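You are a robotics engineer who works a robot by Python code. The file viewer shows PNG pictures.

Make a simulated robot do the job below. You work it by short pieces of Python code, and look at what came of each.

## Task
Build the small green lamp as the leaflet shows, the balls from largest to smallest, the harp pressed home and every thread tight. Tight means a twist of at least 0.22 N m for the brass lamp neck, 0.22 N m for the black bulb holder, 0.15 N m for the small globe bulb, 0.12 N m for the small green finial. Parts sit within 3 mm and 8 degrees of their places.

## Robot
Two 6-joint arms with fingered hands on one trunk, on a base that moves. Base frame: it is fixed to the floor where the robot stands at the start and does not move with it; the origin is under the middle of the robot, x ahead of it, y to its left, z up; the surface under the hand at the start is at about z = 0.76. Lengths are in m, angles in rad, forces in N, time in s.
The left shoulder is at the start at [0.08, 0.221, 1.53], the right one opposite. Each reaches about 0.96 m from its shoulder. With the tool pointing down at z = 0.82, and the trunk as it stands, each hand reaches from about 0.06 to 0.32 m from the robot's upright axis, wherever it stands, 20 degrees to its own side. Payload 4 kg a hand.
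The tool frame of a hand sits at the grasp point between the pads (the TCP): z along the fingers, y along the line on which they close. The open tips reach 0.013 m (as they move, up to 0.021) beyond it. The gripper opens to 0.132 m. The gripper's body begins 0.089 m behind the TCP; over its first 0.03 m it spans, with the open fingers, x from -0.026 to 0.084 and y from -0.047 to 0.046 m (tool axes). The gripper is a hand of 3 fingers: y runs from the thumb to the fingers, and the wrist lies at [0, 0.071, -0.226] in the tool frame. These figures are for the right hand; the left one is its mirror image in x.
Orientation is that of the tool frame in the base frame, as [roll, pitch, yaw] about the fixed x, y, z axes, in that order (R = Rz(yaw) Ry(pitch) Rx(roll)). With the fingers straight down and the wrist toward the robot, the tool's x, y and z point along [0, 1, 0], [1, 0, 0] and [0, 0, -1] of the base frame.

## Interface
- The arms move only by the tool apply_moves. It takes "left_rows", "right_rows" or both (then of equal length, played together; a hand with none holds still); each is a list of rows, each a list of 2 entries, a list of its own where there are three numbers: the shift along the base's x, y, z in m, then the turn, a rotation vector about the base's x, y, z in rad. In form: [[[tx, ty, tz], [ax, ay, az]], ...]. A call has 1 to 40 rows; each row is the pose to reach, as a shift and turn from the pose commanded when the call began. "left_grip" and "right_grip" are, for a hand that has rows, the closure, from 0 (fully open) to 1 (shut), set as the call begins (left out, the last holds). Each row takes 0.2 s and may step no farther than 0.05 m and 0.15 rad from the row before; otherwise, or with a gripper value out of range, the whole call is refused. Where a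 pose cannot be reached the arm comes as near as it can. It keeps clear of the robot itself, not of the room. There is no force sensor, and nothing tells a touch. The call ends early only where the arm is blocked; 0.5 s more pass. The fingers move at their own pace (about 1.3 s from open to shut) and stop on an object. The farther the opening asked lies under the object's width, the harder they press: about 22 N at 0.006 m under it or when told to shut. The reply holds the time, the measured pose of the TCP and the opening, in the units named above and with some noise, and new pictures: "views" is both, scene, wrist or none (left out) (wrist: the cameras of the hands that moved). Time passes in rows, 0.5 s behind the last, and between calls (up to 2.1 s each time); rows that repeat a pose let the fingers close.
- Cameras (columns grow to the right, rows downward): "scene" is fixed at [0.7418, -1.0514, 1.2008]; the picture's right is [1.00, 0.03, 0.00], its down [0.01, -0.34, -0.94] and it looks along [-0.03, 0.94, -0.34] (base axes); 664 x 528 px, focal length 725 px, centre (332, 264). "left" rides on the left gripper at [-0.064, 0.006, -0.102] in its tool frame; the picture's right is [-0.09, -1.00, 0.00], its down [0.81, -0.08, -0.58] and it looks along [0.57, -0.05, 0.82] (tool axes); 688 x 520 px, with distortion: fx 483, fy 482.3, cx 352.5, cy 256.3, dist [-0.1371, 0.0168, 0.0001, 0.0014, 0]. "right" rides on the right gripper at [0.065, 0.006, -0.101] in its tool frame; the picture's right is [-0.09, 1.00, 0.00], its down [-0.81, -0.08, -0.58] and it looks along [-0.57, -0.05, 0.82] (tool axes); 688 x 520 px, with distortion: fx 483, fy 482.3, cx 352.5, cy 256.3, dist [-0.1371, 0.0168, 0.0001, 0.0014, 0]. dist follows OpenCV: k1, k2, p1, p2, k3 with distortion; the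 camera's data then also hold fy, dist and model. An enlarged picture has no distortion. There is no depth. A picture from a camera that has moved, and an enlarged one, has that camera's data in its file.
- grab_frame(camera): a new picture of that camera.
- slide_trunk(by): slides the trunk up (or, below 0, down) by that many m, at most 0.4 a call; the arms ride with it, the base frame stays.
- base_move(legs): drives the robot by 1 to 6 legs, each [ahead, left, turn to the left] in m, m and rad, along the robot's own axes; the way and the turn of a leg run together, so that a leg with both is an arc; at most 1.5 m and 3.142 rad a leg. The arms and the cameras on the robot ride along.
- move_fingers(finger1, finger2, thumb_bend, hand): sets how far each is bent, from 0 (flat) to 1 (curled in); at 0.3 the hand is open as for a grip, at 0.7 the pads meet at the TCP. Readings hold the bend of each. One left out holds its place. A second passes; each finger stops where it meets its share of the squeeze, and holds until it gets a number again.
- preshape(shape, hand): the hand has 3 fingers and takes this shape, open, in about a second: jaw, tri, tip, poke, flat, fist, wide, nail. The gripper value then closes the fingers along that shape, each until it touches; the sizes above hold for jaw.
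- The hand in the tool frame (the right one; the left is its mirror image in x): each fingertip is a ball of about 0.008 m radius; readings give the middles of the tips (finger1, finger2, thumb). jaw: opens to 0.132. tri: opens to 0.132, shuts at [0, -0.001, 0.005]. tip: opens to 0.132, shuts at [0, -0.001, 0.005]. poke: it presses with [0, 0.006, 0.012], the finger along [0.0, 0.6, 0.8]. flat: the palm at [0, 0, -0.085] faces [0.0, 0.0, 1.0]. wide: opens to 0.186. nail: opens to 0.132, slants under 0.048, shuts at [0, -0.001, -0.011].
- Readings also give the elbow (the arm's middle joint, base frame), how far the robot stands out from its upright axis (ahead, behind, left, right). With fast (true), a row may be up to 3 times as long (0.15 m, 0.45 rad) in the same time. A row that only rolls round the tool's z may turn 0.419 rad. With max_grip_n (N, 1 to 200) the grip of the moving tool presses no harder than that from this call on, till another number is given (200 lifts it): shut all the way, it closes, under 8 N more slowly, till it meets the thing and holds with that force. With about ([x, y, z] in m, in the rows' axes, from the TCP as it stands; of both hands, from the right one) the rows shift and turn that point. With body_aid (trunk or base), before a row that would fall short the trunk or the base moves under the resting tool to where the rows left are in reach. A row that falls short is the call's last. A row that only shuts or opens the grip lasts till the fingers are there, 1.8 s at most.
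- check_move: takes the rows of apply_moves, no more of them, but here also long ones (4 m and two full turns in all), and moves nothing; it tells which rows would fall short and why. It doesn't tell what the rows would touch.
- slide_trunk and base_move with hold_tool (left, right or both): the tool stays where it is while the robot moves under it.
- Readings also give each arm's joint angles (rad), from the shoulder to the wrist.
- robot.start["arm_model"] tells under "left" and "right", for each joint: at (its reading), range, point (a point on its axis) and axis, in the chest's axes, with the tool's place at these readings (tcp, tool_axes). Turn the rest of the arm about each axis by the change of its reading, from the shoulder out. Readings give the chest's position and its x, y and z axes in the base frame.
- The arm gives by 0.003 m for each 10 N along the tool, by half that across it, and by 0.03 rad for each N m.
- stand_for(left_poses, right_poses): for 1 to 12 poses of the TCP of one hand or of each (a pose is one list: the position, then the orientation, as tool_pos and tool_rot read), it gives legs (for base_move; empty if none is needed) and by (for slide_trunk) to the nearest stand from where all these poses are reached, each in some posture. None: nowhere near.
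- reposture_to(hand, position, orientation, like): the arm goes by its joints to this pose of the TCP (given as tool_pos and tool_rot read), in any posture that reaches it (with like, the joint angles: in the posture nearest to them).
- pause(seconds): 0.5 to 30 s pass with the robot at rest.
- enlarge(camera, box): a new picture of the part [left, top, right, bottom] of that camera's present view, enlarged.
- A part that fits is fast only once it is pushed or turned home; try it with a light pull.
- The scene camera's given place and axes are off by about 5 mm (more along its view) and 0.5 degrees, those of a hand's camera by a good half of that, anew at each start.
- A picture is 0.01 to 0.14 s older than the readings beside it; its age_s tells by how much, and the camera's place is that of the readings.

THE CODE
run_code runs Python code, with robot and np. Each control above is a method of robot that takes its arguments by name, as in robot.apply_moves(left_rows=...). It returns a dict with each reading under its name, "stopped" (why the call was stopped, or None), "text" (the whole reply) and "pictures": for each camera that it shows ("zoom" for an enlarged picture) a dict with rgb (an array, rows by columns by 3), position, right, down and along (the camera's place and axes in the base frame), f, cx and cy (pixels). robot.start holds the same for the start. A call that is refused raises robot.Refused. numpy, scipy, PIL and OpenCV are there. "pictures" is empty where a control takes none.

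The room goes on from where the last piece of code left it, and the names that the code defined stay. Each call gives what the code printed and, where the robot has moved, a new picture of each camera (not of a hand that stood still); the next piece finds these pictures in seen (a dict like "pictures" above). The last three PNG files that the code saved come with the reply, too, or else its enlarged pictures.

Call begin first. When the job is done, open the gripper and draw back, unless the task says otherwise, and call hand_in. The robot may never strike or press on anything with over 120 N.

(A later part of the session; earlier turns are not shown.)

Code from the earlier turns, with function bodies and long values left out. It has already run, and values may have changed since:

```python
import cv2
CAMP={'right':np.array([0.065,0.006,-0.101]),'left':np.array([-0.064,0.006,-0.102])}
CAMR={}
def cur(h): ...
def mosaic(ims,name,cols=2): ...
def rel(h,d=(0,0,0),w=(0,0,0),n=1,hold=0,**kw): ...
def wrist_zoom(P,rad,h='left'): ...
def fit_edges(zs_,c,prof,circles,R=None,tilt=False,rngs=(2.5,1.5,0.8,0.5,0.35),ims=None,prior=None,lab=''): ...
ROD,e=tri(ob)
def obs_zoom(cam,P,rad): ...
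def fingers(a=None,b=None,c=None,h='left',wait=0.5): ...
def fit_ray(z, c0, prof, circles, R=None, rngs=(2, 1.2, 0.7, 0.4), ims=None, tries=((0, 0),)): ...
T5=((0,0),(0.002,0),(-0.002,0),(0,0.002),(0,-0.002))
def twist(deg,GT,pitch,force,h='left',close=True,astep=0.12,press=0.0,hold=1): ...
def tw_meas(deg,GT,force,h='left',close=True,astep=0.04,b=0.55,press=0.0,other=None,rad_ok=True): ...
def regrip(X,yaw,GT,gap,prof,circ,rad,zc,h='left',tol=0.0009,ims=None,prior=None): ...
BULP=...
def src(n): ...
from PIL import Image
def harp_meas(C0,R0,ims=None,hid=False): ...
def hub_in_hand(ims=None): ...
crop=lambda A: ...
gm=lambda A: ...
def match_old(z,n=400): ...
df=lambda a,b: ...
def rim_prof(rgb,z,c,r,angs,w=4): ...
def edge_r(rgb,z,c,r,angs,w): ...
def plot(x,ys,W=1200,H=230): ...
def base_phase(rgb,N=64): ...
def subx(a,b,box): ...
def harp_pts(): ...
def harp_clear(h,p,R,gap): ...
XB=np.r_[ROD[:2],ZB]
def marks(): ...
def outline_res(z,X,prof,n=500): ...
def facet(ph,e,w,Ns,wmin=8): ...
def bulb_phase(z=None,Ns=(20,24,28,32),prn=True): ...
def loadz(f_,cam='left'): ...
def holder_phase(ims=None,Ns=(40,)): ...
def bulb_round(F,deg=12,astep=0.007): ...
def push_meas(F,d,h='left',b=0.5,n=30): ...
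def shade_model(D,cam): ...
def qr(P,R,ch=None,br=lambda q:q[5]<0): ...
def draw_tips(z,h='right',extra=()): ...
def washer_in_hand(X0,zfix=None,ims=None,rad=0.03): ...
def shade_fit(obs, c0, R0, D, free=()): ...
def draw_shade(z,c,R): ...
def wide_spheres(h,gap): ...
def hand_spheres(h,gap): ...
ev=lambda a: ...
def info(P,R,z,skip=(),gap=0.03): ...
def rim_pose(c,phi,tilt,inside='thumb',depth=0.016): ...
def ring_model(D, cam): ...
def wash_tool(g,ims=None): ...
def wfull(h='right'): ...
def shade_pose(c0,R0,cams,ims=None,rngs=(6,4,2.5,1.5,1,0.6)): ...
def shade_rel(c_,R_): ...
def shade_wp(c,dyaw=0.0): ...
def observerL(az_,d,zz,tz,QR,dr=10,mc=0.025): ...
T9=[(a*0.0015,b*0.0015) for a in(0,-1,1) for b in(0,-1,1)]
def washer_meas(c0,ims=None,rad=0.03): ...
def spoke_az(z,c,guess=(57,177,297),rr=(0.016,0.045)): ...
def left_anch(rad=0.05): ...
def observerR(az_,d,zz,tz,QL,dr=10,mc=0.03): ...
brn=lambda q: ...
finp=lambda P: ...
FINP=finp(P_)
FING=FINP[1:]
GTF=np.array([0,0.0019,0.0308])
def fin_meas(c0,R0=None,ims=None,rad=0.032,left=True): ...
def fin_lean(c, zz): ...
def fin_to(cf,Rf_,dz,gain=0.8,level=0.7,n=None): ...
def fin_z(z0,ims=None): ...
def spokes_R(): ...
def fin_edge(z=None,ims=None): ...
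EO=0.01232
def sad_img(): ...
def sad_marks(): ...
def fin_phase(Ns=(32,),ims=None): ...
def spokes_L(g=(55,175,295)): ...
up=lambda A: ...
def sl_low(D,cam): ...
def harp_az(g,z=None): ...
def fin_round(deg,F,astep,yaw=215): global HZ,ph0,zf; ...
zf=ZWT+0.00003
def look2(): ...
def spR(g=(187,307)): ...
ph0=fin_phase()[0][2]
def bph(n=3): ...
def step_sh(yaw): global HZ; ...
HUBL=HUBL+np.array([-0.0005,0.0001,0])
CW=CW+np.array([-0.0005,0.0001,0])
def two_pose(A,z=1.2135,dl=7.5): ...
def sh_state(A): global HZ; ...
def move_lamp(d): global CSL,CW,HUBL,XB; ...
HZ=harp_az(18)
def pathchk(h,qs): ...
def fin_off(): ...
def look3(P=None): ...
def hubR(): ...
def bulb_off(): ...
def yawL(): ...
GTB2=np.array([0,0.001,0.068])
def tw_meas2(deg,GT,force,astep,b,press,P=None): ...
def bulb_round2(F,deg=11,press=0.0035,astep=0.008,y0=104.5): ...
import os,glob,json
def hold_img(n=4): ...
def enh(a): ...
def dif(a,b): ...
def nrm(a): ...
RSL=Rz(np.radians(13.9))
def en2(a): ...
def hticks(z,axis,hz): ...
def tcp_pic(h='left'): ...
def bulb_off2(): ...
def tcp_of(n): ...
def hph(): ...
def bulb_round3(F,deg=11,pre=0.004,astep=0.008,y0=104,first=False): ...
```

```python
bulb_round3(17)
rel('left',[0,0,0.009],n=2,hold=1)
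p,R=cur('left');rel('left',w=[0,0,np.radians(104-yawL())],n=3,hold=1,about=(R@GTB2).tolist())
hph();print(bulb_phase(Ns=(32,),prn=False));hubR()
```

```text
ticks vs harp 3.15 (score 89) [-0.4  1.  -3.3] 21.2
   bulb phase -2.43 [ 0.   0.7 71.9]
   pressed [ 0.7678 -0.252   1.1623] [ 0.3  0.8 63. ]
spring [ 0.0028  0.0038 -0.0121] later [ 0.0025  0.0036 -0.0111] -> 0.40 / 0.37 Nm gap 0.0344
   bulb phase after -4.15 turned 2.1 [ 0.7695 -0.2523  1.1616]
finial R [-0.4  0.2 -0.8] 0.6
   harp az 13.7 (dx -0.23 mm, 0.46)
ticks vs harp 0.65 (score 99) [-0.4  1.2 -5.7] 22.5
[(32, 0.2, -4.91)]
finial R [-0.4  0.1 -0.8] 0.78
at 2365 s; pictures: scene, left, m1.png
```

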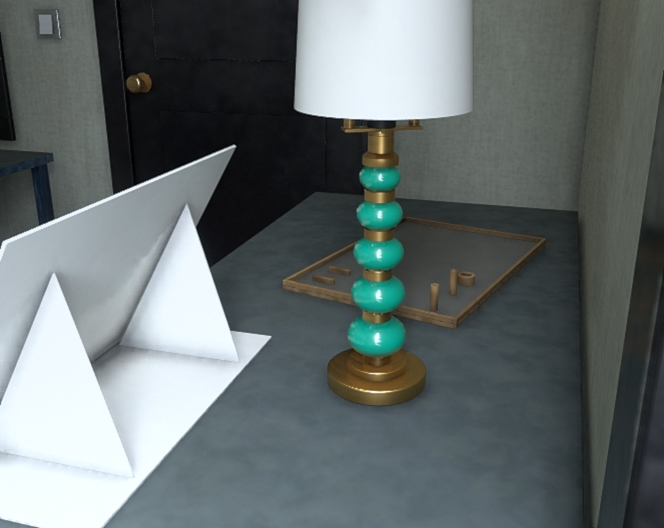

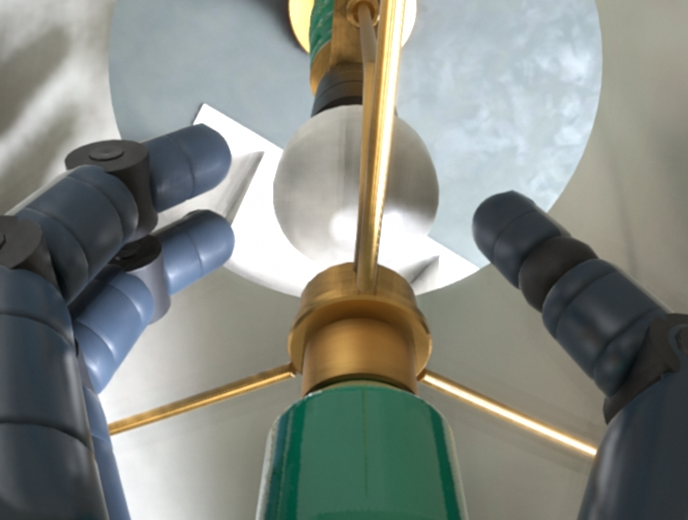

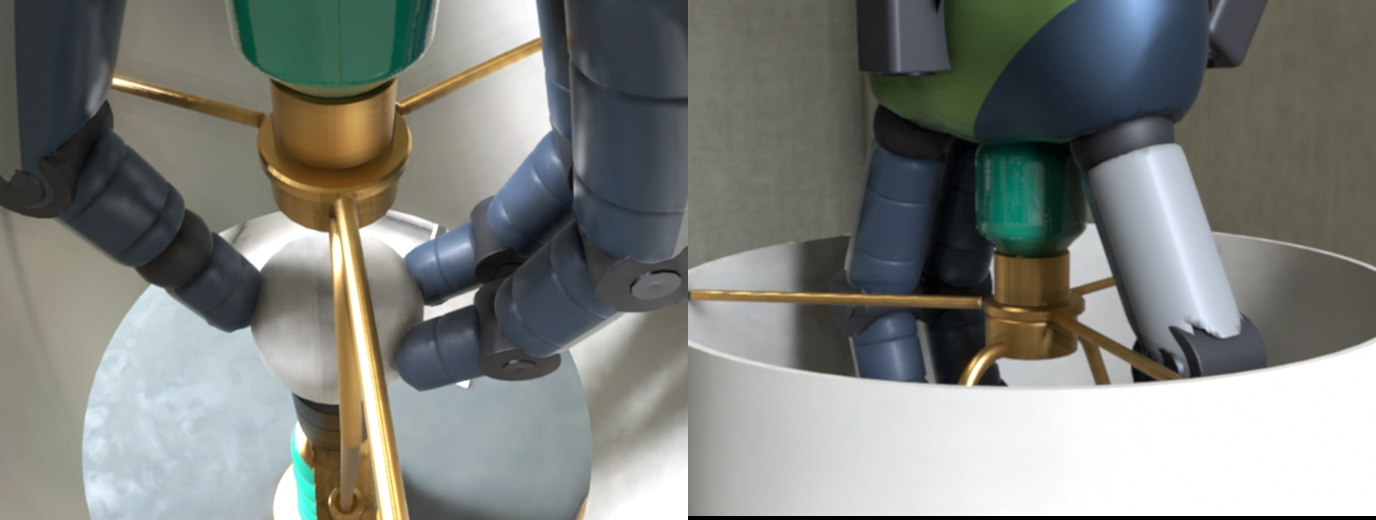

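```python
LOG=[]
def bstroke(F,deg=11.5,zt=1.1605,astep=0.007,y0=104.5):
    global HZ
    for k in range(3):
        e,inl=bulb_off2();p,R=tcp_pic();d=R@np.r_[e[0],e[1]-0.0008,0]
        assert np.linalg.norm(d)<0.004,e
        if np.linalg.norm(d)<0.0006: break
        rel('left',d*0.8,n=1,hold=1)
    a=bulb_phase(Ns=(32,),prn=False)[0][2]
    p,R=tcp_pic();rel('left',[0,0,zt-p[2]],n=3,hold=1);z1=tcp_pic()[0][2]
    T=tw_meas2(deg,GTB2,F,astep,0.52,0.0)
    p,R=tcp_pic();rel('left',[0,0,0.009],n=2)
    p,R=tcp_pic();rel('left',w=[0,0,np.radians(y0)-np.arctan2(R[1,1],R[0,1])],n=2,hold=1,about=(R@GTB2).tolist())
    b=bulb_phase(Ns=(32,),prn=False)[0][2];t=(a-b+1)%11.25-1;h=harp_az(HZ);LOG.append((F,round(T,2),round(t,1),round(h,1)));print('   z %.4f turned %.1f'%(z1,t))
    assert abs(h-HZ)<2,'harp turned'
    return t
for i in range(4): bstroke(200)
hph();hubR();print(LOG)
```

```text
spring [ 0.0028  0.0038 -0.0113] later [ 0.0026  0.0035 -0.01  ] -> 0.38 / 0.33 Nm gap 0.0327
   harp az 13.7 (dx -0.23 mm, 0.46)
   z 1.1616 turned 3.1
spring [ 0.0028  0.0015 -0.0117] later [ 0.0034  0.0017 -0.0084] -> 0.39 / 0.28 Nm gap 0.0339
   harp az 13.6 (dx -0.23 mm, 0.45)
   z 1.1632 turned 2.6
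spring [ 0.0014 -0.001  -0.0134] later [ 0.0013 -0.001  -0.0116] -> 0.45 / 0.39 Nm gap 0.0326
   harp az 13.5 (dx -0.23 mm, 0.45)
   z 1.1629 turned 2.8
spring [ 0.002  -0.0036 -0.0148] later [ 0.0022 -0.0038 -0.0136] -> 0.49 / 0.45 Nm gap 0.0316
   harp az 13.5 (dx -0.16 mm, 0.45)
   z 1.1628 turned 2.7
ticks vs harp 4.35 (score 13) [-0.8  1.9  3.3] 0.3
finial R [-0.7  0.6  0. ] 0.82
[(200, np.float64(0.38), 3.1, np.float64(13.7)), (200, np.float64(0.39), 2.6, np.float64(13.6)), (200, np.float64(0.45), 2.8, np.float64(13.5)), (200, np.float64(0.49), 2.7, np.float64(13.5))]
at 2418 s; pictures: scene, m1.png
```

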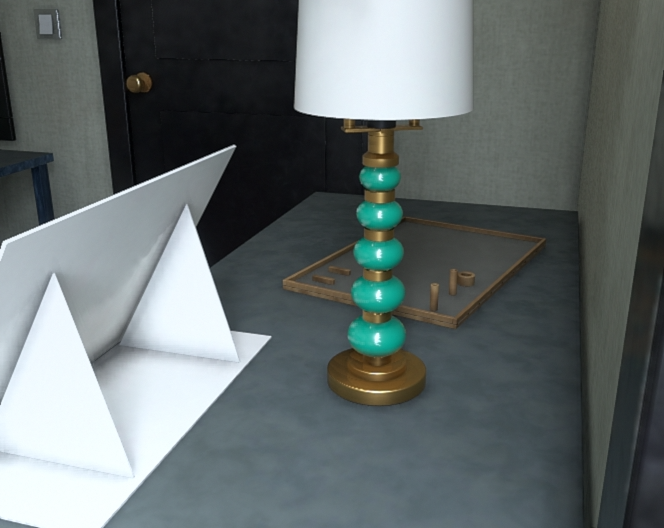

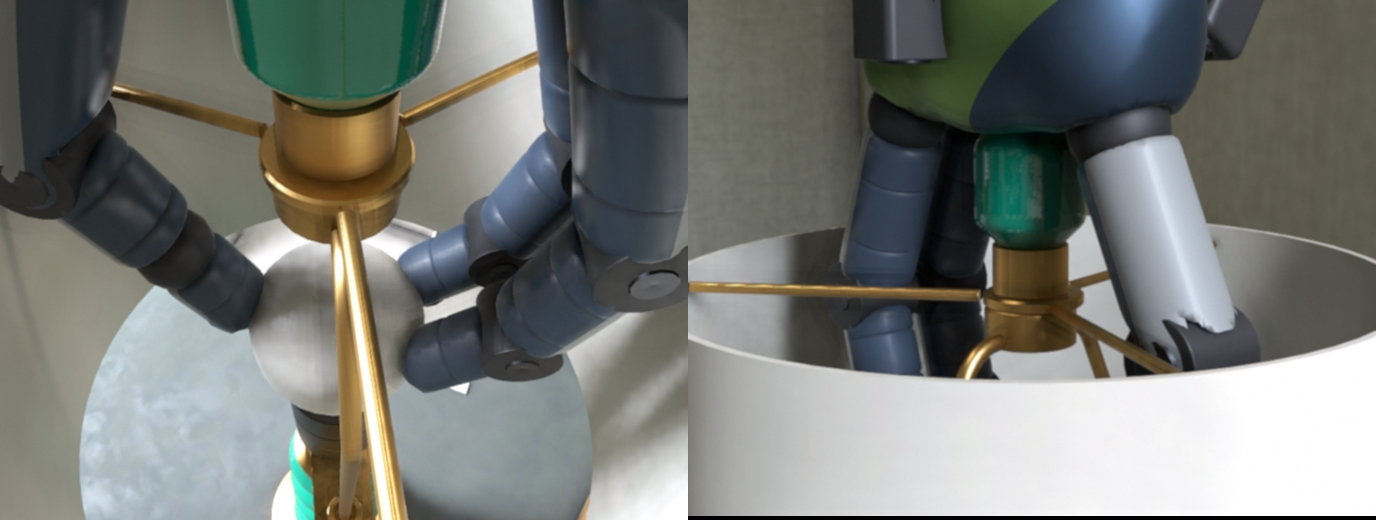

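```python
fs=sorted(glob.glob('pics/*_zoom.png'),key=lambda f:int(os.path.basename(f).split('_')[0]));sel=[]
for f_n in fs[-260:]:
    j=json.load(open(f_n[:-4]+'.json'))
    if abs(j['position'][1]+1.05)<0.02 and round(j['f'])==5106 and round(j['cx'])==-16: sel.append(f_n)
def edge_y(a,x0,x1,y0,y1,sgn):
    s=np.sqrt(a[y0:y1,x0:x1].mean(2)).mean(1);g=np.maximum(np.diff(s)*sgn,0);g=np.maximum(g-0.3*g.max(),0);return y0+0.5+(g*np.arange(len(g))).sum()/g.sum()
for f_n in sel:
    a=np.array(Image.open(f_n).convert('RGB')).astype(float)
    print(f_n[5:9],'holder L %.2f'%edge_y(a,262,272,260,276,1),'holder mid %.2f'%edge_y(a,345,365,266,282,1),'holder R %.2f'%edge_y(a,408,416,258,274,1),'| sadL top %.2f'%edge_y(a,190,205,246,260,1),'sadL bot %.2f'%edge_y(a,190,205,288,302,-1),'sadR bot %.2f'%edge_y(a,490,510,276,292,-1),'groove %.2f'%edge_y(a,300,340,318,328,-1),'shade %.2f'%edge_y(a,300,360,200,218,-1))
a0=np.array(Image.open(sel[1]).convert('RGB'));a1=np.array(Image.open(sel[-1]).convert('RGB'))
mosaic([cv2.resize(np.clip(255*(a[235:335,215:450]/200.)**0.6,0,255).astype(np.uint8),None,fx=5.5,fy=5.5,interpolation=cv2.INTER_CUBIC) for a in (a0,a1)],'m1.png',1)
```

```text
4561 holder L 272.26 holder mid 275.06 holder R 269.10 | sadL top 252.19 sadL bot 294.54 sadR bot 280.47 groove 325.26 shade 208.31
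4612 holder L 272.21 holder mid 275.06 holder R 269.03 | sadL top 252.25 sadL bot 294.66 sadR bot 280.30 groove 325.17 shade 208.05
4640 holder L 272.18 holder mid 274.99 holder R 269.11 | sadL top 252.20 sadL bot 294.58 sadR bot 280.41 groove 325.22 shade 208.29
4668 holder L 272.18 holder mid 274.98 holder R 269.14 | sadL top 252.19 sadL bot 294.48 sadR bot 280.39 groove 325.17 shade 208.30
4698 holder L 272.23 holder mid 275.01 holder R 269.17 | sadL top 252.18 sadL bot 294.52 sadR bot 280.39 groove 325.17 shade 208.30
4725 holder L 272.22 holder mid 274.97 holder R 269.13 | sadL top 252.17 sadL bot 294.50 sadR bot 280.48 groove 325.17 shade 208.32
4760 holder L 272.24 holder mid 274.99 holder R 269.16 | sadL top 252.27 sadL bot 294.60 sadR bot 280.41 groove 325.23 shade 208.34
4794 holder L 272.24 holder mid 274.95 holder R 269.08 | sadL top 252.23 sadL bot 294.55 sadR bot 280.39 groove 325.18 shade 208.32
4849 holder L 272.20 holder mid 274.91 holder R 269.04 | sadL top 252.35 sadL bot 294.52 sadR bot 280.27 groove 325.18 shade 207.76
4884 holder L 272.15 holder mid 274.94 holder R 269.10 | sadL top 252.20 sadL bot 294.48 sadR bot 280.49 groove 325.20 shade 207.94
4927 holder L 272.14 holder mid 274.92 holder R 269.13 | sadL top 252.14 sadL bot 294.40 sadR bot 280.31 groove 325.17 shade 208.04
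4956 holder L 272.06 holder mid 274.91 holder R 269.04 | sadL top 252.03 sadL bot 294.36 sadR bot 280.42 groove 325.12 shade 208.04
4985 holder L 272.14 holder mid 274.92 holder R 269.06 | sadL top 251.98 sadL bot 294.32 sadR bot 280.39 groove 325.11 shade 208.26
5014 holder L 272.07 holder mid 274.88 holder R 269.05 | sadL top 251.91 sadL bot 294.19 sadR bot 280.39 groove 325.07 shade 208.16
at 2418 s; pictures: m1.png
```

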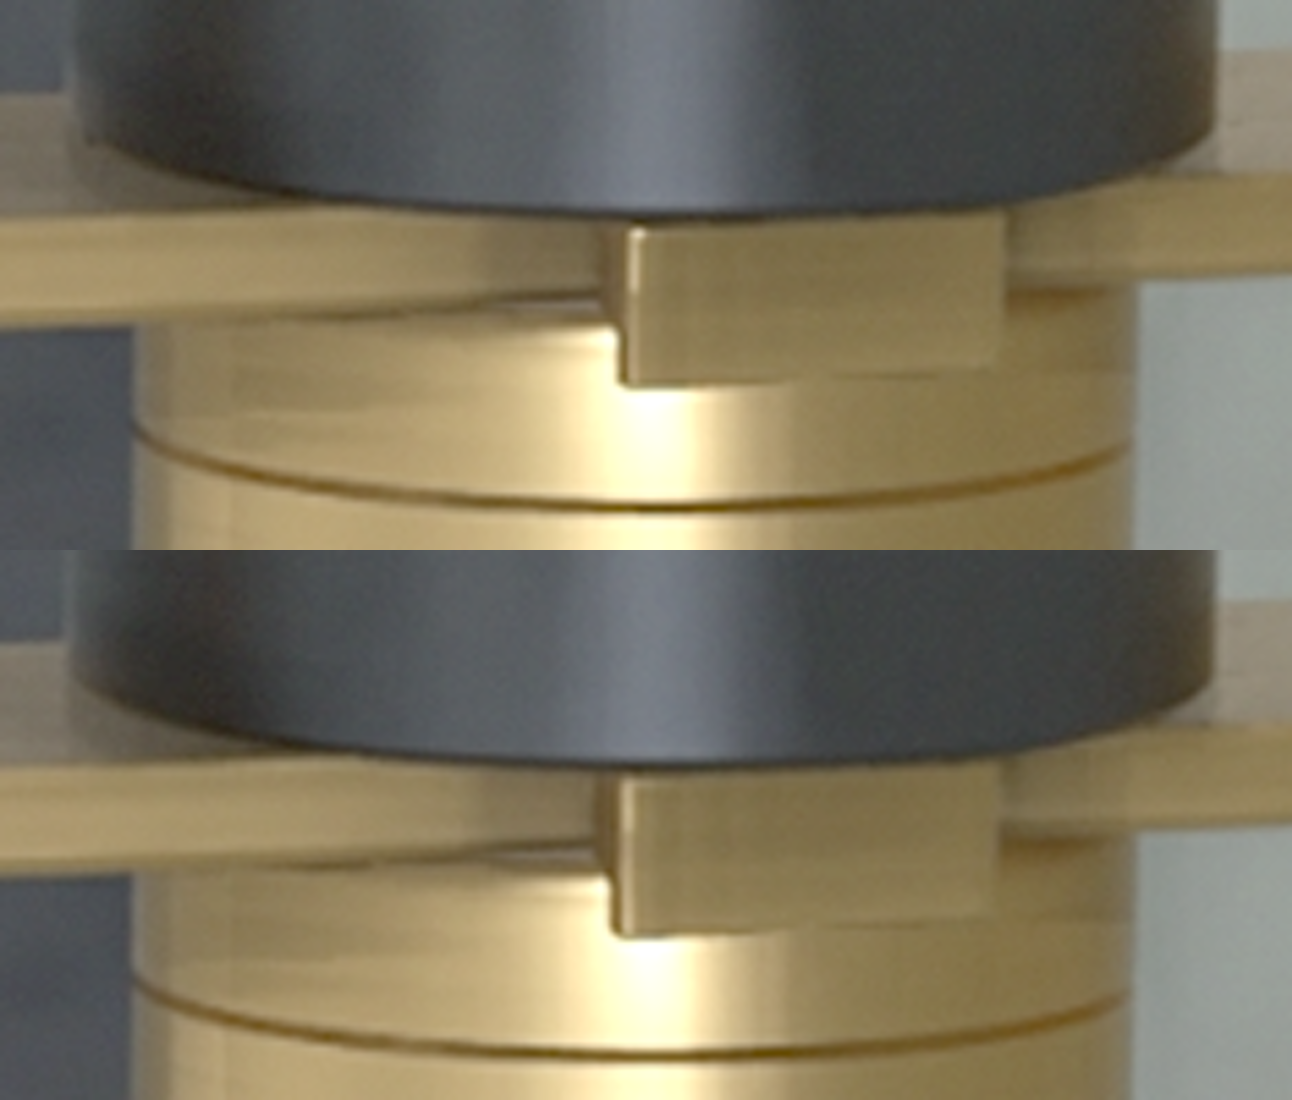

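```python
HZ=13.5
p,R=cur('left');rel('left',w=[0,0,np.radians(99-yawL())],n=2,hold=1,about=(R@GTB2).tolist())
e,inl=bulb_off2();p,R=tcp_pic();print(e,p);rel('left',R@np.r_[e[0],e[1]-0.0008,0]*0.8,hold=1)
rel('left',[0,0,0.035],n=7,hold=1);hubR()
rel('left',[0,0,0.036],n=5,hold=1);hubR();HZ=harp_az(HZ)
print(tcp_pic()[0]);fin_off();spokes_L((15,135,255));print(fin_phase(),[fin_edge()-EO for i in range(2)]);look3()
```

```text
[0.0008 0.0015 0.0712] [ 0.7691 -0.2543  1.1706]
finial R [-0.7  0.5 -0.1] 0.89
finial R [-0.6  0.4 -0.1] 0.92
   harp az 13.5 (dx -0.16 mm, 0.45)
[ 0.7675 -0.2529  1.2419]
finial in tool [-1.3  1.5 32. ] 0.67 tcp [ 0.7675 -0.2528  1.2425]
   spokes L [nan, 170.1, 276.3] 0.79
   finial phase [0.93] [(32, 0.16, 2.73)] 0.82
edge 12.34 edge 12.36 [(32, 0.16, 2.73)] [1.9999999999823978e-05, 3.999999999982316e-05]
at 2423 s; pictures: scene, left, m1.png
```

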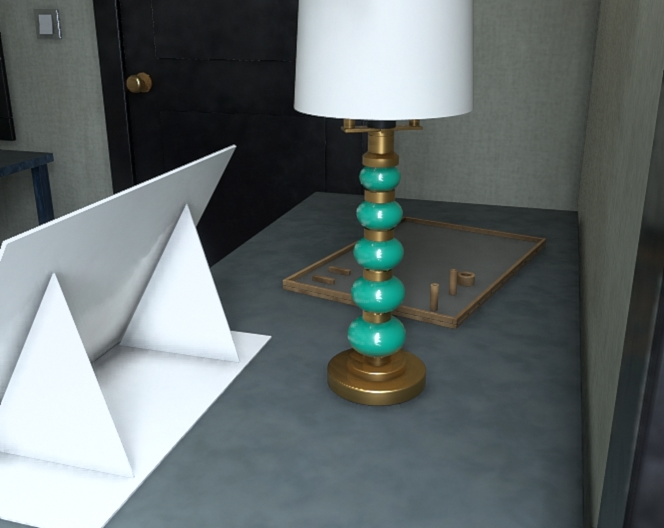

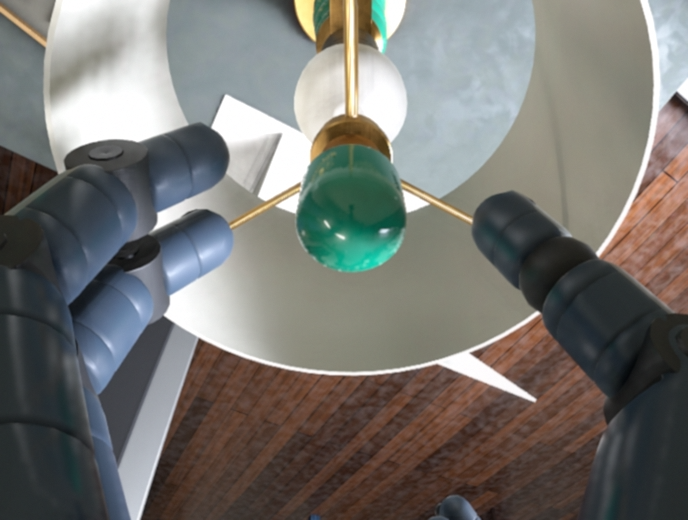

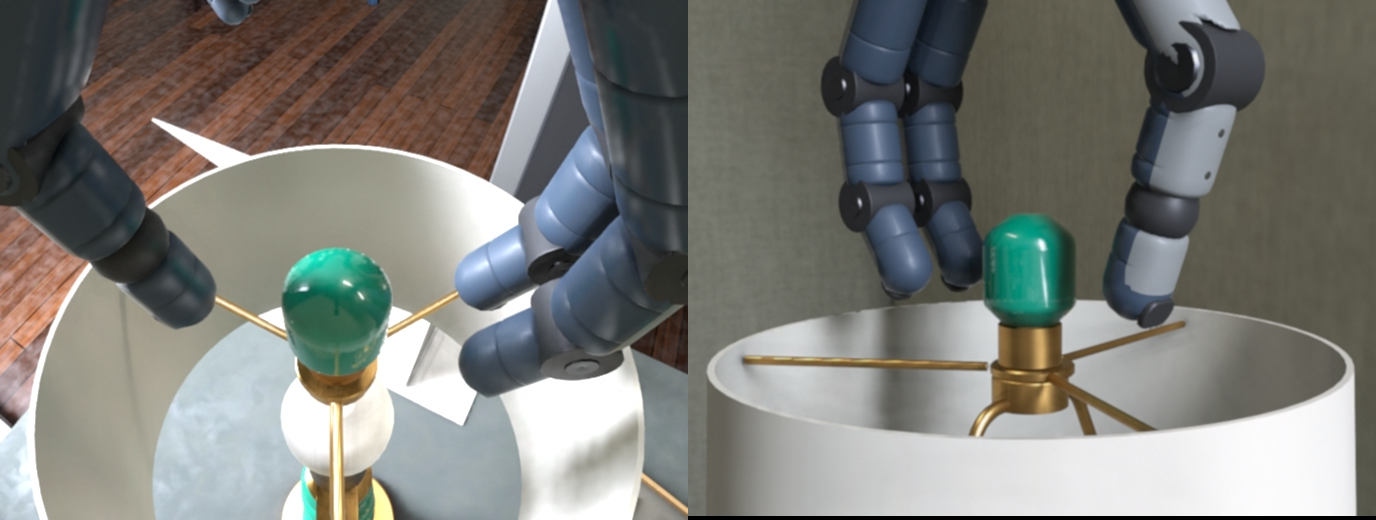

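```python
HUBL=HUBL+np.array([0,0.0009,0]);CW=CW+np.array([-0.0003,0.0009,0])
def spR2(g):
    z=wrist_zoom(CW,0.095,'right');X0=np.r_[HUBL[:2],zf];x,gd=fit_ray(z,X0,FING,[],tries=T5);return z,x
def fin_step(deg,F,astep,yaw):
    global ph0,HZ
    regrip(np.r_[HUBL[:2],zf],yaw,GTF,0.042,FINP,[],0.03,0.022,prior=[10,10,1000],tol=0.0007);print()
    p0=fin_phase()[0][2]
    T=tw_meas(deg,GTF,F,astep=astep,b=0.58);ims=[];e=np.mean([fin_edge(ims=ims) for i in range(2)])-EO
    ph=fin_phase()[0][2];h0=HZ;HZ=harp_az(HZ)
    print('   => T %.2f finial turned CW %.1f (mod 11.25), neck CW %.1f, gap %.2f'%(T,(p0-ph+0.8)%11.25-0.8,h0-HZ,e*1000));return T,ims
T,ims=fin_step(-14,13,0.012,75);look3()
```

```text
grip off [ 0.   0.4 -1.6] [0.94] 0 
   finial phase [0.94] [(32, 0.12, 4.88)] 0.8
spring [-0.0007  0.0009  0.002 ] later [-0.0016  0.0008 -0.0001] -> -0.07 / 0.00 Nm gap 0.0183
edge 11.70 edge 11.70    finial phase [0.92] [(32, 0.07, 5.17)] 0.84
   harp az 23.8 (dx -0.23 mm, 0.46)
   => T -0.07 finial turned CW -0.3 (mod 11.25), neck CW -10.3, gap -0.62
at 2434 s; pictures: scene, left, m1.png
```

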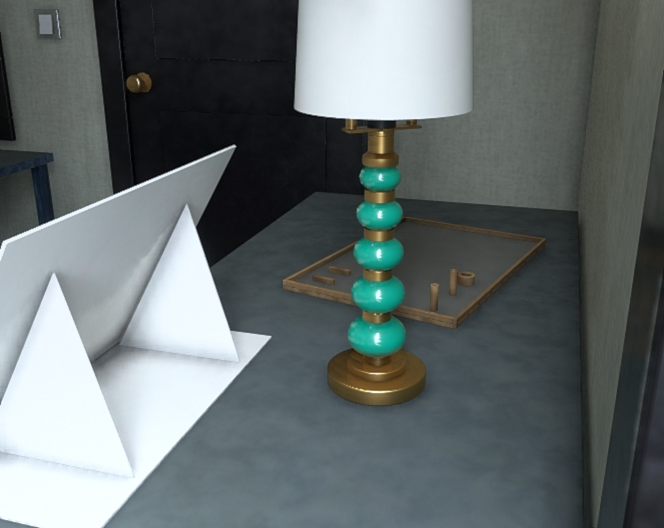

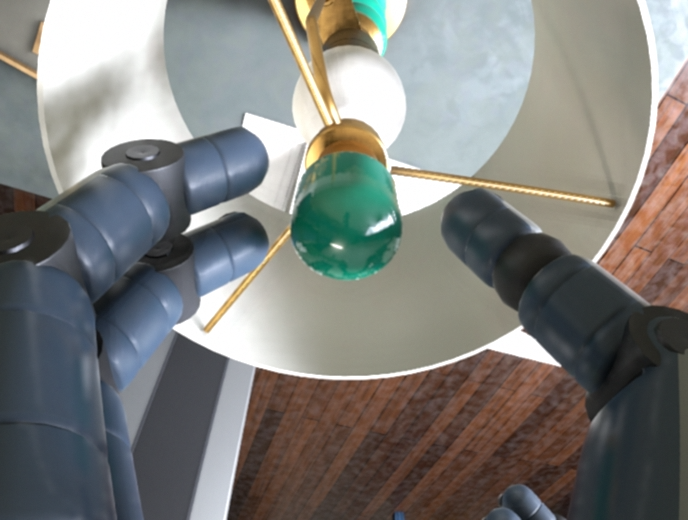

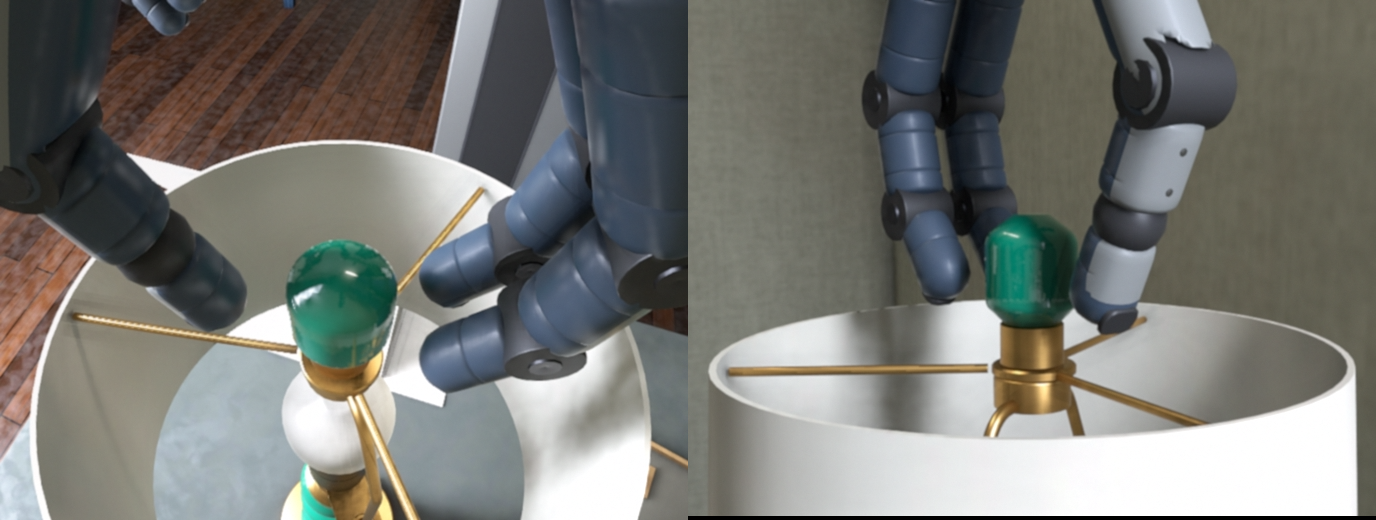

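```python
ims=[obs_zoom('scene',np.r_[ROD[:2],1.04],0.03)['rgb'],obs_zoom('scene',np.r_[ROD[:2],0.92],0.17)['rgb'],obs_zoom('scene',np.array([0.86,0.0,0.77]),0.13)['rgb']]
mosaic(ims,'m1.png',2)
early=[f for f in fs if int(os.path.basename(f).split('_')[0])<140];print(early)
th=[cv2.putText(cv2.resize(np.array(Image.open(f).convert('RGB')),(230,176)),os.path.basename(f)[:3],(4,18),0,0.6,(255,0,0),2) for f in early[:36]]
mosaic(th,'m2.png',6)
```

```text
['pics/002_zoom.png', 'pics/003_zoom.png', 'pics/007_zoom.png', 'pics/014_zoom.png', 'pics/015_zoom.png', 'pics/016_zoom.png', 'pics/017_zoom.png', 'pics/018_zoom.png', 'pics/019_zoom.png', 'pics/020_zoom.png', 'pics/021_zoom.png', 'pics/022_zoom.png', 'pics/024_zoom.png', 'pics/025_zoom.png', 'pics/026_zoom.png', 'pics/027_zoom.png', 'pics/028_zoom.png', 'pics/029_zoom.png', 'pics/030_zoom.png', 'pics/031_zoom.png', 'pics/032_zoom.png', 'pics/040_zoom.png', 'pics/041_zoom.png', 'pics/042_zoom.png', 'pics/043_zoom.png', 'pics/044_zoom.png', 'pics/045_zoom.png', 'pics/062_zoom.png', 'pics/070_zoom.png', 'pics/071_zoom.png', 'pics/072_zoom.png', 'pics/073_zoom.png', 'pics/074_zoom.png', 'pics/075_zoom.png', 'pics/076_zoom.png', 'pics/077_zoom.png', 'pics/078_zoom.png', 'pics/079_zoom.png', 'pics/080_zoom.png', 'pics/084_zoom.png', 'pics/085_zoom.png', 'pics/086_zoom.png', 'pics/087_zoom.png', 'pics/088_zoom.png', 'pics/089_zoom.png', 'pics/090_zoom.png', 'pics/091_zoom.png', 'pics/092_zoom.png', 'pics/093_zoom.png', 'pics/094_zoom.png', 'pics/098_zoom.png', 'pics/099_zoom.png', 'pics/100_zoom.png', 'pics/101_zoom.png', 'pics/102_zoom.png', 'pics/103_zoom.png', 'pics/104_zoom.png', 'pics/105_zoom.png', 'pics/106_zoom.png', 'pics/107_zoom.png', 'pics/108_zoom.png', 'pics/112_zoom.png', 'pics/113_zoom.png', 'pics/114_zoom.png',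 'pics/115_zoom.png', 'pics/116_zoom.png', 'pics/117_zoom.png', 'pics/118_zoom.png', 'pics/119_zoom.png', 'pics/120_zoom.png', 'pics/121_zoom.png', 'pics/126_zoom.png', 'pics/127_zoom.png', 'pics/128_zoom.png', 'pics/129_zoom.png', 'pics/130_zoom.png', 'pics/131_zoom.png', 'pics/132_zoom.png', 'pics/133_zoom.png', 'pics/134_zoom.png', 'pics/135_zoom.png', 'pics/136_zoom.png']
at 2434 s; pictures: m1.png, m2.png
```

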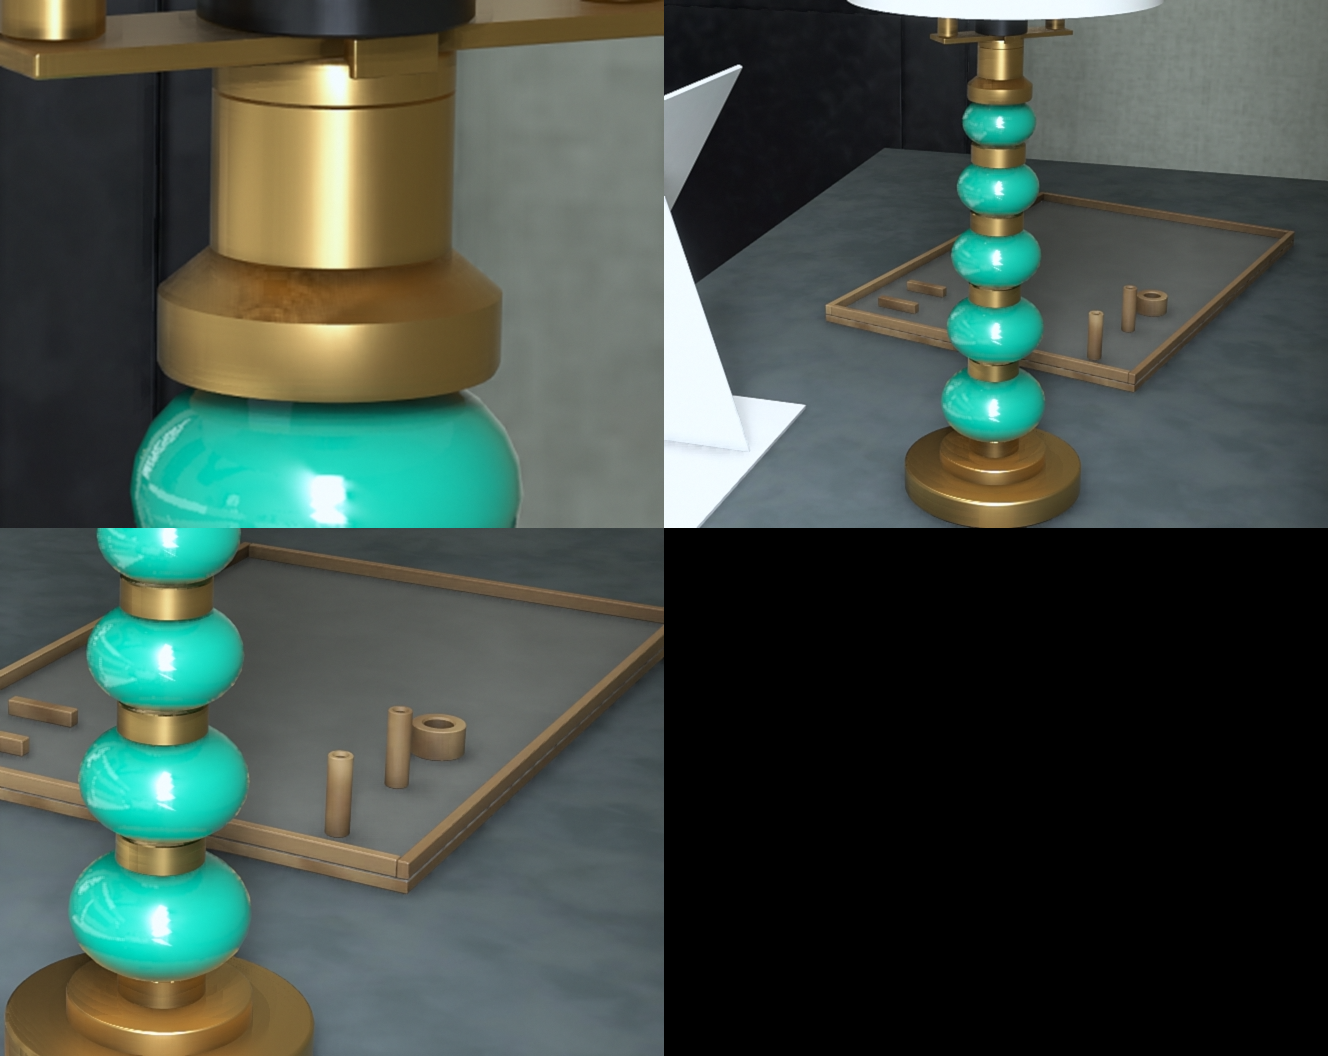

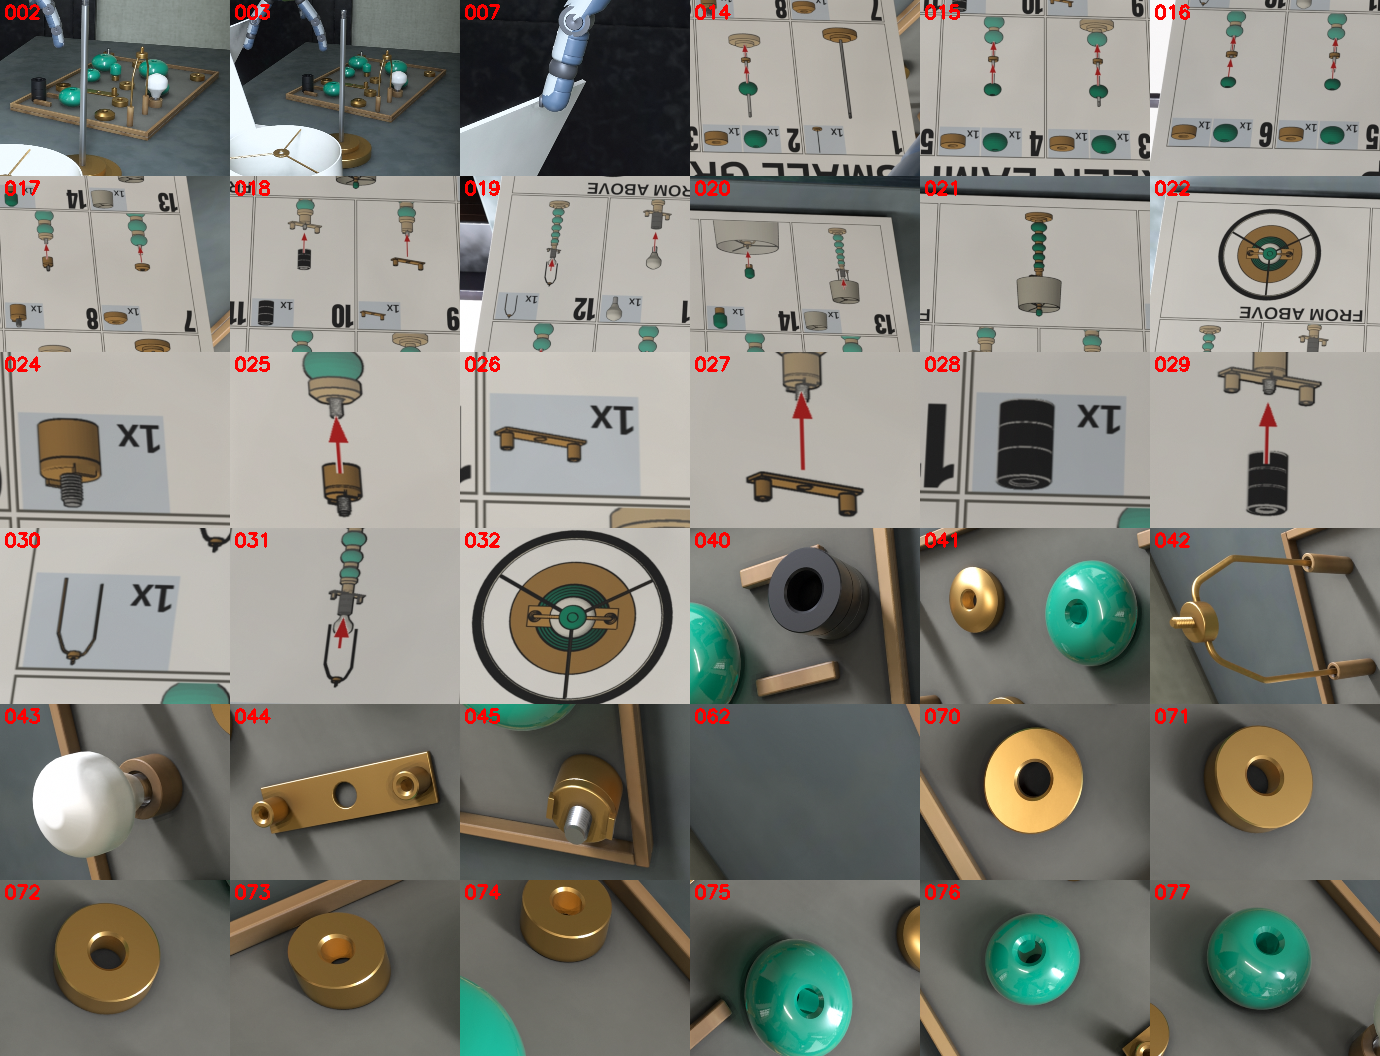

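```python
def fin_step(deg,F,astep,yaw):
    global ph0,HZ
    regrip(np.r_[HUBL[:2],zf],yaw,GTF,0.042,FINP,[],0.03,0.022,prior=[10,10,1000],tol=0.0007);print()
    p0=fin_phase()[0][2]
    T=tw_meas(deg,GTF,F,astep=astep,b=0.58);ims=[];e=np.mean([fin_edge(ims=ims) for i in range(2)])-EO
    ph=fin_phase()[0][2];h0=HZ;h1=harp_az(HZ-0.4*deg)
    if abs(deg)>20:
        z=obs_zoom('scene',np.r_[ROD[:2],1.068],0.04)
        if abs(h1-(HZ-0.4*deg))>11: h1=harp_az(h1,z)
    HZ=h1
    print('   => T %.2f finial turned CW %.1f (mod 11.25), neck CW %.1f, gap %.2f'%(T,(p0-ph+0.8)%11.25-0.8,h0-HZ,e*1000));return T,ims
T,ims=fin_step(-20,13,0.012,75);ims.append(obs_zoom('scene',np.r_[ROD[:2],1.04],0.03)['rgb']);mosaic(ims[1:],'m1.png',2)
```

```text
grip off [ 0.  -0.2 -0.5] [0.92] 2 
   finial phase [0.9] [(32, 0.07, 5.56)] 0.78
spring [0.002  0.0015 0.0028] later [0.0018 0.0016 0.0007] -> -0.09 / -0.02 Nm gap 0.0183
edge 11.88 edge 11.88    finial phase [0.89] [(32, 0.14, 0.43)] 0.82
   harp az 37.5 (dx -0.31 mm, 0.43)
   => T -0.09 finial turned CW 5.1 (mod 11.25), neck CW -13.7, gap -0.44
at 2447 s; pictures: scene, left, m1.png
```

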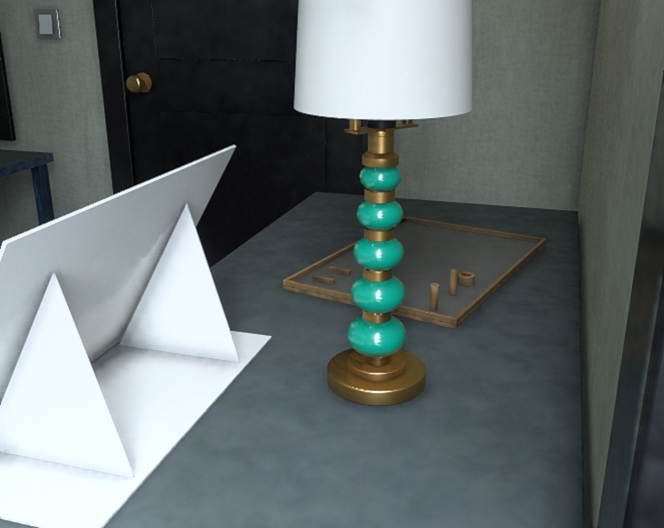

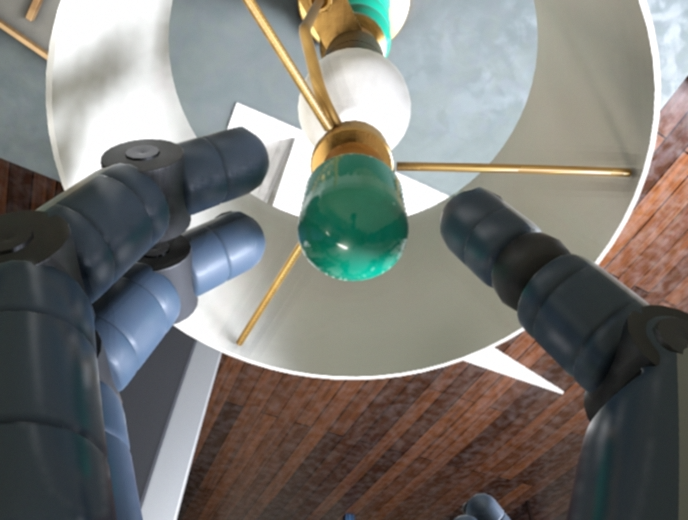

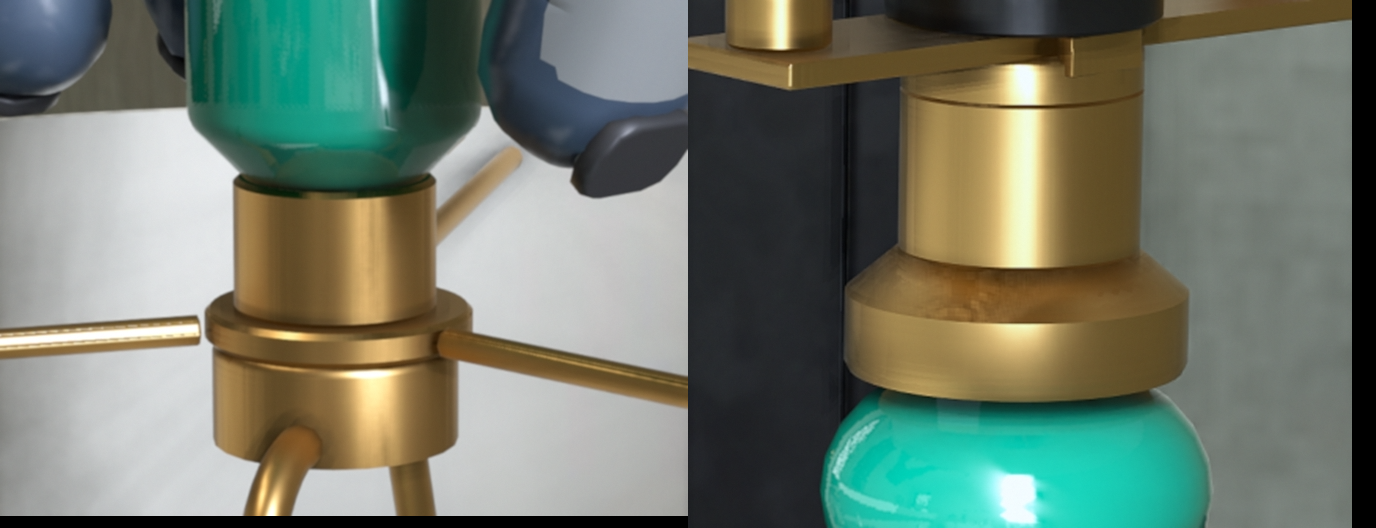

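```python
T,ims=fin_step(-30,13,0.02,75);ims.append(obs_zoom('scene',np.r_[ROD[:2],1.04],0.03)['rgb']);mosaic(ims[1:],'m1.png',2)
```

```text
grip off [0.1 0.2 0.1] [0.92] 1 
   finial phase [0.92] [(32, 0.05, -0.18)] 0.8
spring [ 0.002  -0.0001  0.0016] later [0.002  0.     0.0017] -> -0.05 / -0.06 Nm gap 0.0172
edge 12.36 edge 12.36    finial phase [0.87] [(32, 0.04, 5.34)] 0.71
   harp az 46.1 (dx -0.47 mm, 0.37)
   => T -0.05 finial turned CW 5.7 (mod 11.25), neck CW -8.6, gap 0.04
at 2460 s; pictures: scene, left, m1.png
```

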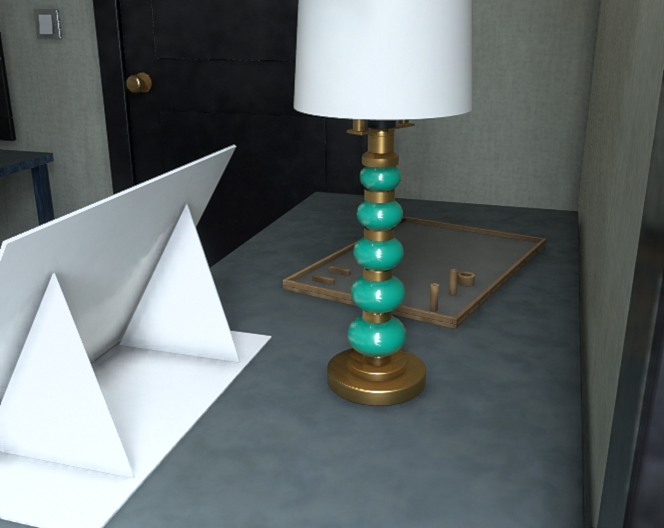

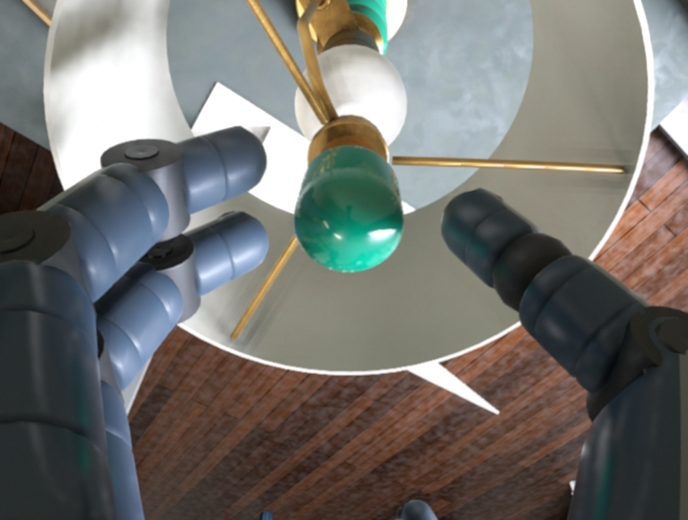

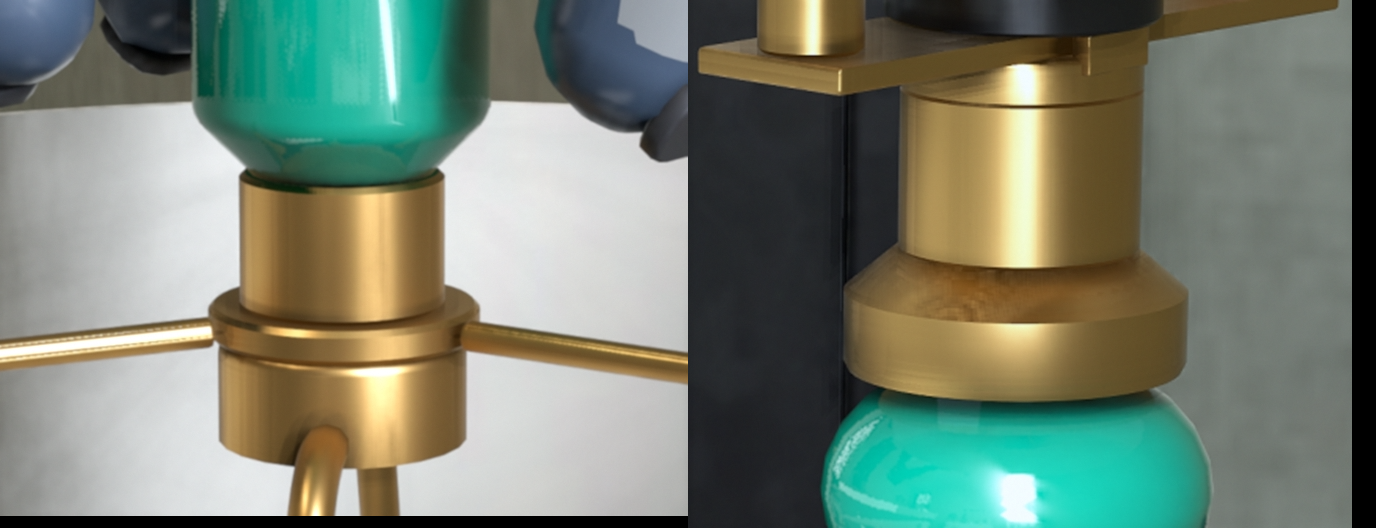

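```python
for i in range(2):
    regrip(np.r_[HUBL[:2],zf],70,GTF,0.042,FINP,[],0.03,0.022,prior=[10,10,1000],tol=0.0007);twist(-50,GTF,0.001,8,astep=0.06);fingers(0.58,0.58,0.58);HZ=harp_az(HZ);print([fin_edge()-EO for i in range(1)])
fs=sorted(glob.glob('pics/*_zoom.png'),key=lambda f:int(os.path.basename(f).split('_')[0]));sel=[]
for f_n in fs[-200:]:
    j=json.load(open(f_n[:-4]+'.json'))
    if abs(j['position'][1]+1.05)<0.02 and round(j['f'])==5106 and round(j['cx'])==-16: sel.append(f_n)
for f_n in sel[-10:]:
    a=np.array(Image.open(f_n).convert('RGB')).astype(float)
    print(f_n[5:9],'holder mid %.2f'%edge_y(a,322,340,266,282,1),'groove %.2f'%edge_y(a,300,340,318,328,-1),'neck bottom %.2f'%edge_y(a,315,345,440,456,-1),'cap edge %.2f'%edge_y(a,315,345,482,498,1),'shade %.2f'%edge_y(a,300,360,200,218,-1))
```

```text
grip off [-0.1  0.5 -1.3] [0.89] 1 lag 0.0045 gap 0.0186 tips [[-12.6, 29.3, 5.5], [12.0, 29.1, 5.1], [0.2, -30.2, 3.3]] [0.57, 0.57, 0.57]
   harp az 46.5 (dx -0.47 mm, 0.38)
edge 12.46 [0.0001399999999998191]
grip off [ 0.2  0.2 -0.3] [0.86] 1 lag -0.0015 gap 0.0174 tips [[-11.3, 28.5, 5.2], [11.6, 29.3, 4.9], [0.0, -30.6, 4.2]] [0.57, 0.57, 0.57]
   harp az 46.6 (dx -0.47 mm, 0.39)
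edge 12.58 [0.0002599999999998142]
4956 holder mid 275.51 groove 325.12 neck bottom 447.04 cap edge 488.27 shade 208.04
4985 holder mid 275.42 groove 325.11 neck bottom 447.03 cap edge 488.27 shade 208.26
5014 holder mid 275.35 groove 325.07 neck bottom 447.02 cap edge 488.21 shade 208.16
5032 holder mid 275.35 groove 325.08 neck bottom 447.02 cap edge 488.22 shade 208.16
5067 holder mid 274.54 groove 324.98 neck bottom 446.98 cap edge 488.14 shade 208.03
5103 holder mid 274.32 groove 324.76 neck bottom 446.53 cap edge 487.59 shade 207.12
5129 holder mid 274.30 groove 324.22 neck bottom 446.05 cap edge 487.33 shade 206.86
5131 holder mid 274.28 groove 324.22 neck bottom 446.05 cap edge 487.33 shade 206.86
5145 holder mid 274.35 groove 324.22 neck bottom 446.05 cap edge 487.33 shade 206.32
5158 holder mid 274.37 groove 324.21 neck bottom 446.05 cap edge 487.33 shade 206.25
at 2480 s; pictures: scene, left, 5153_zoom.png, 5158_zoom.png, 5160_zoom.png
```

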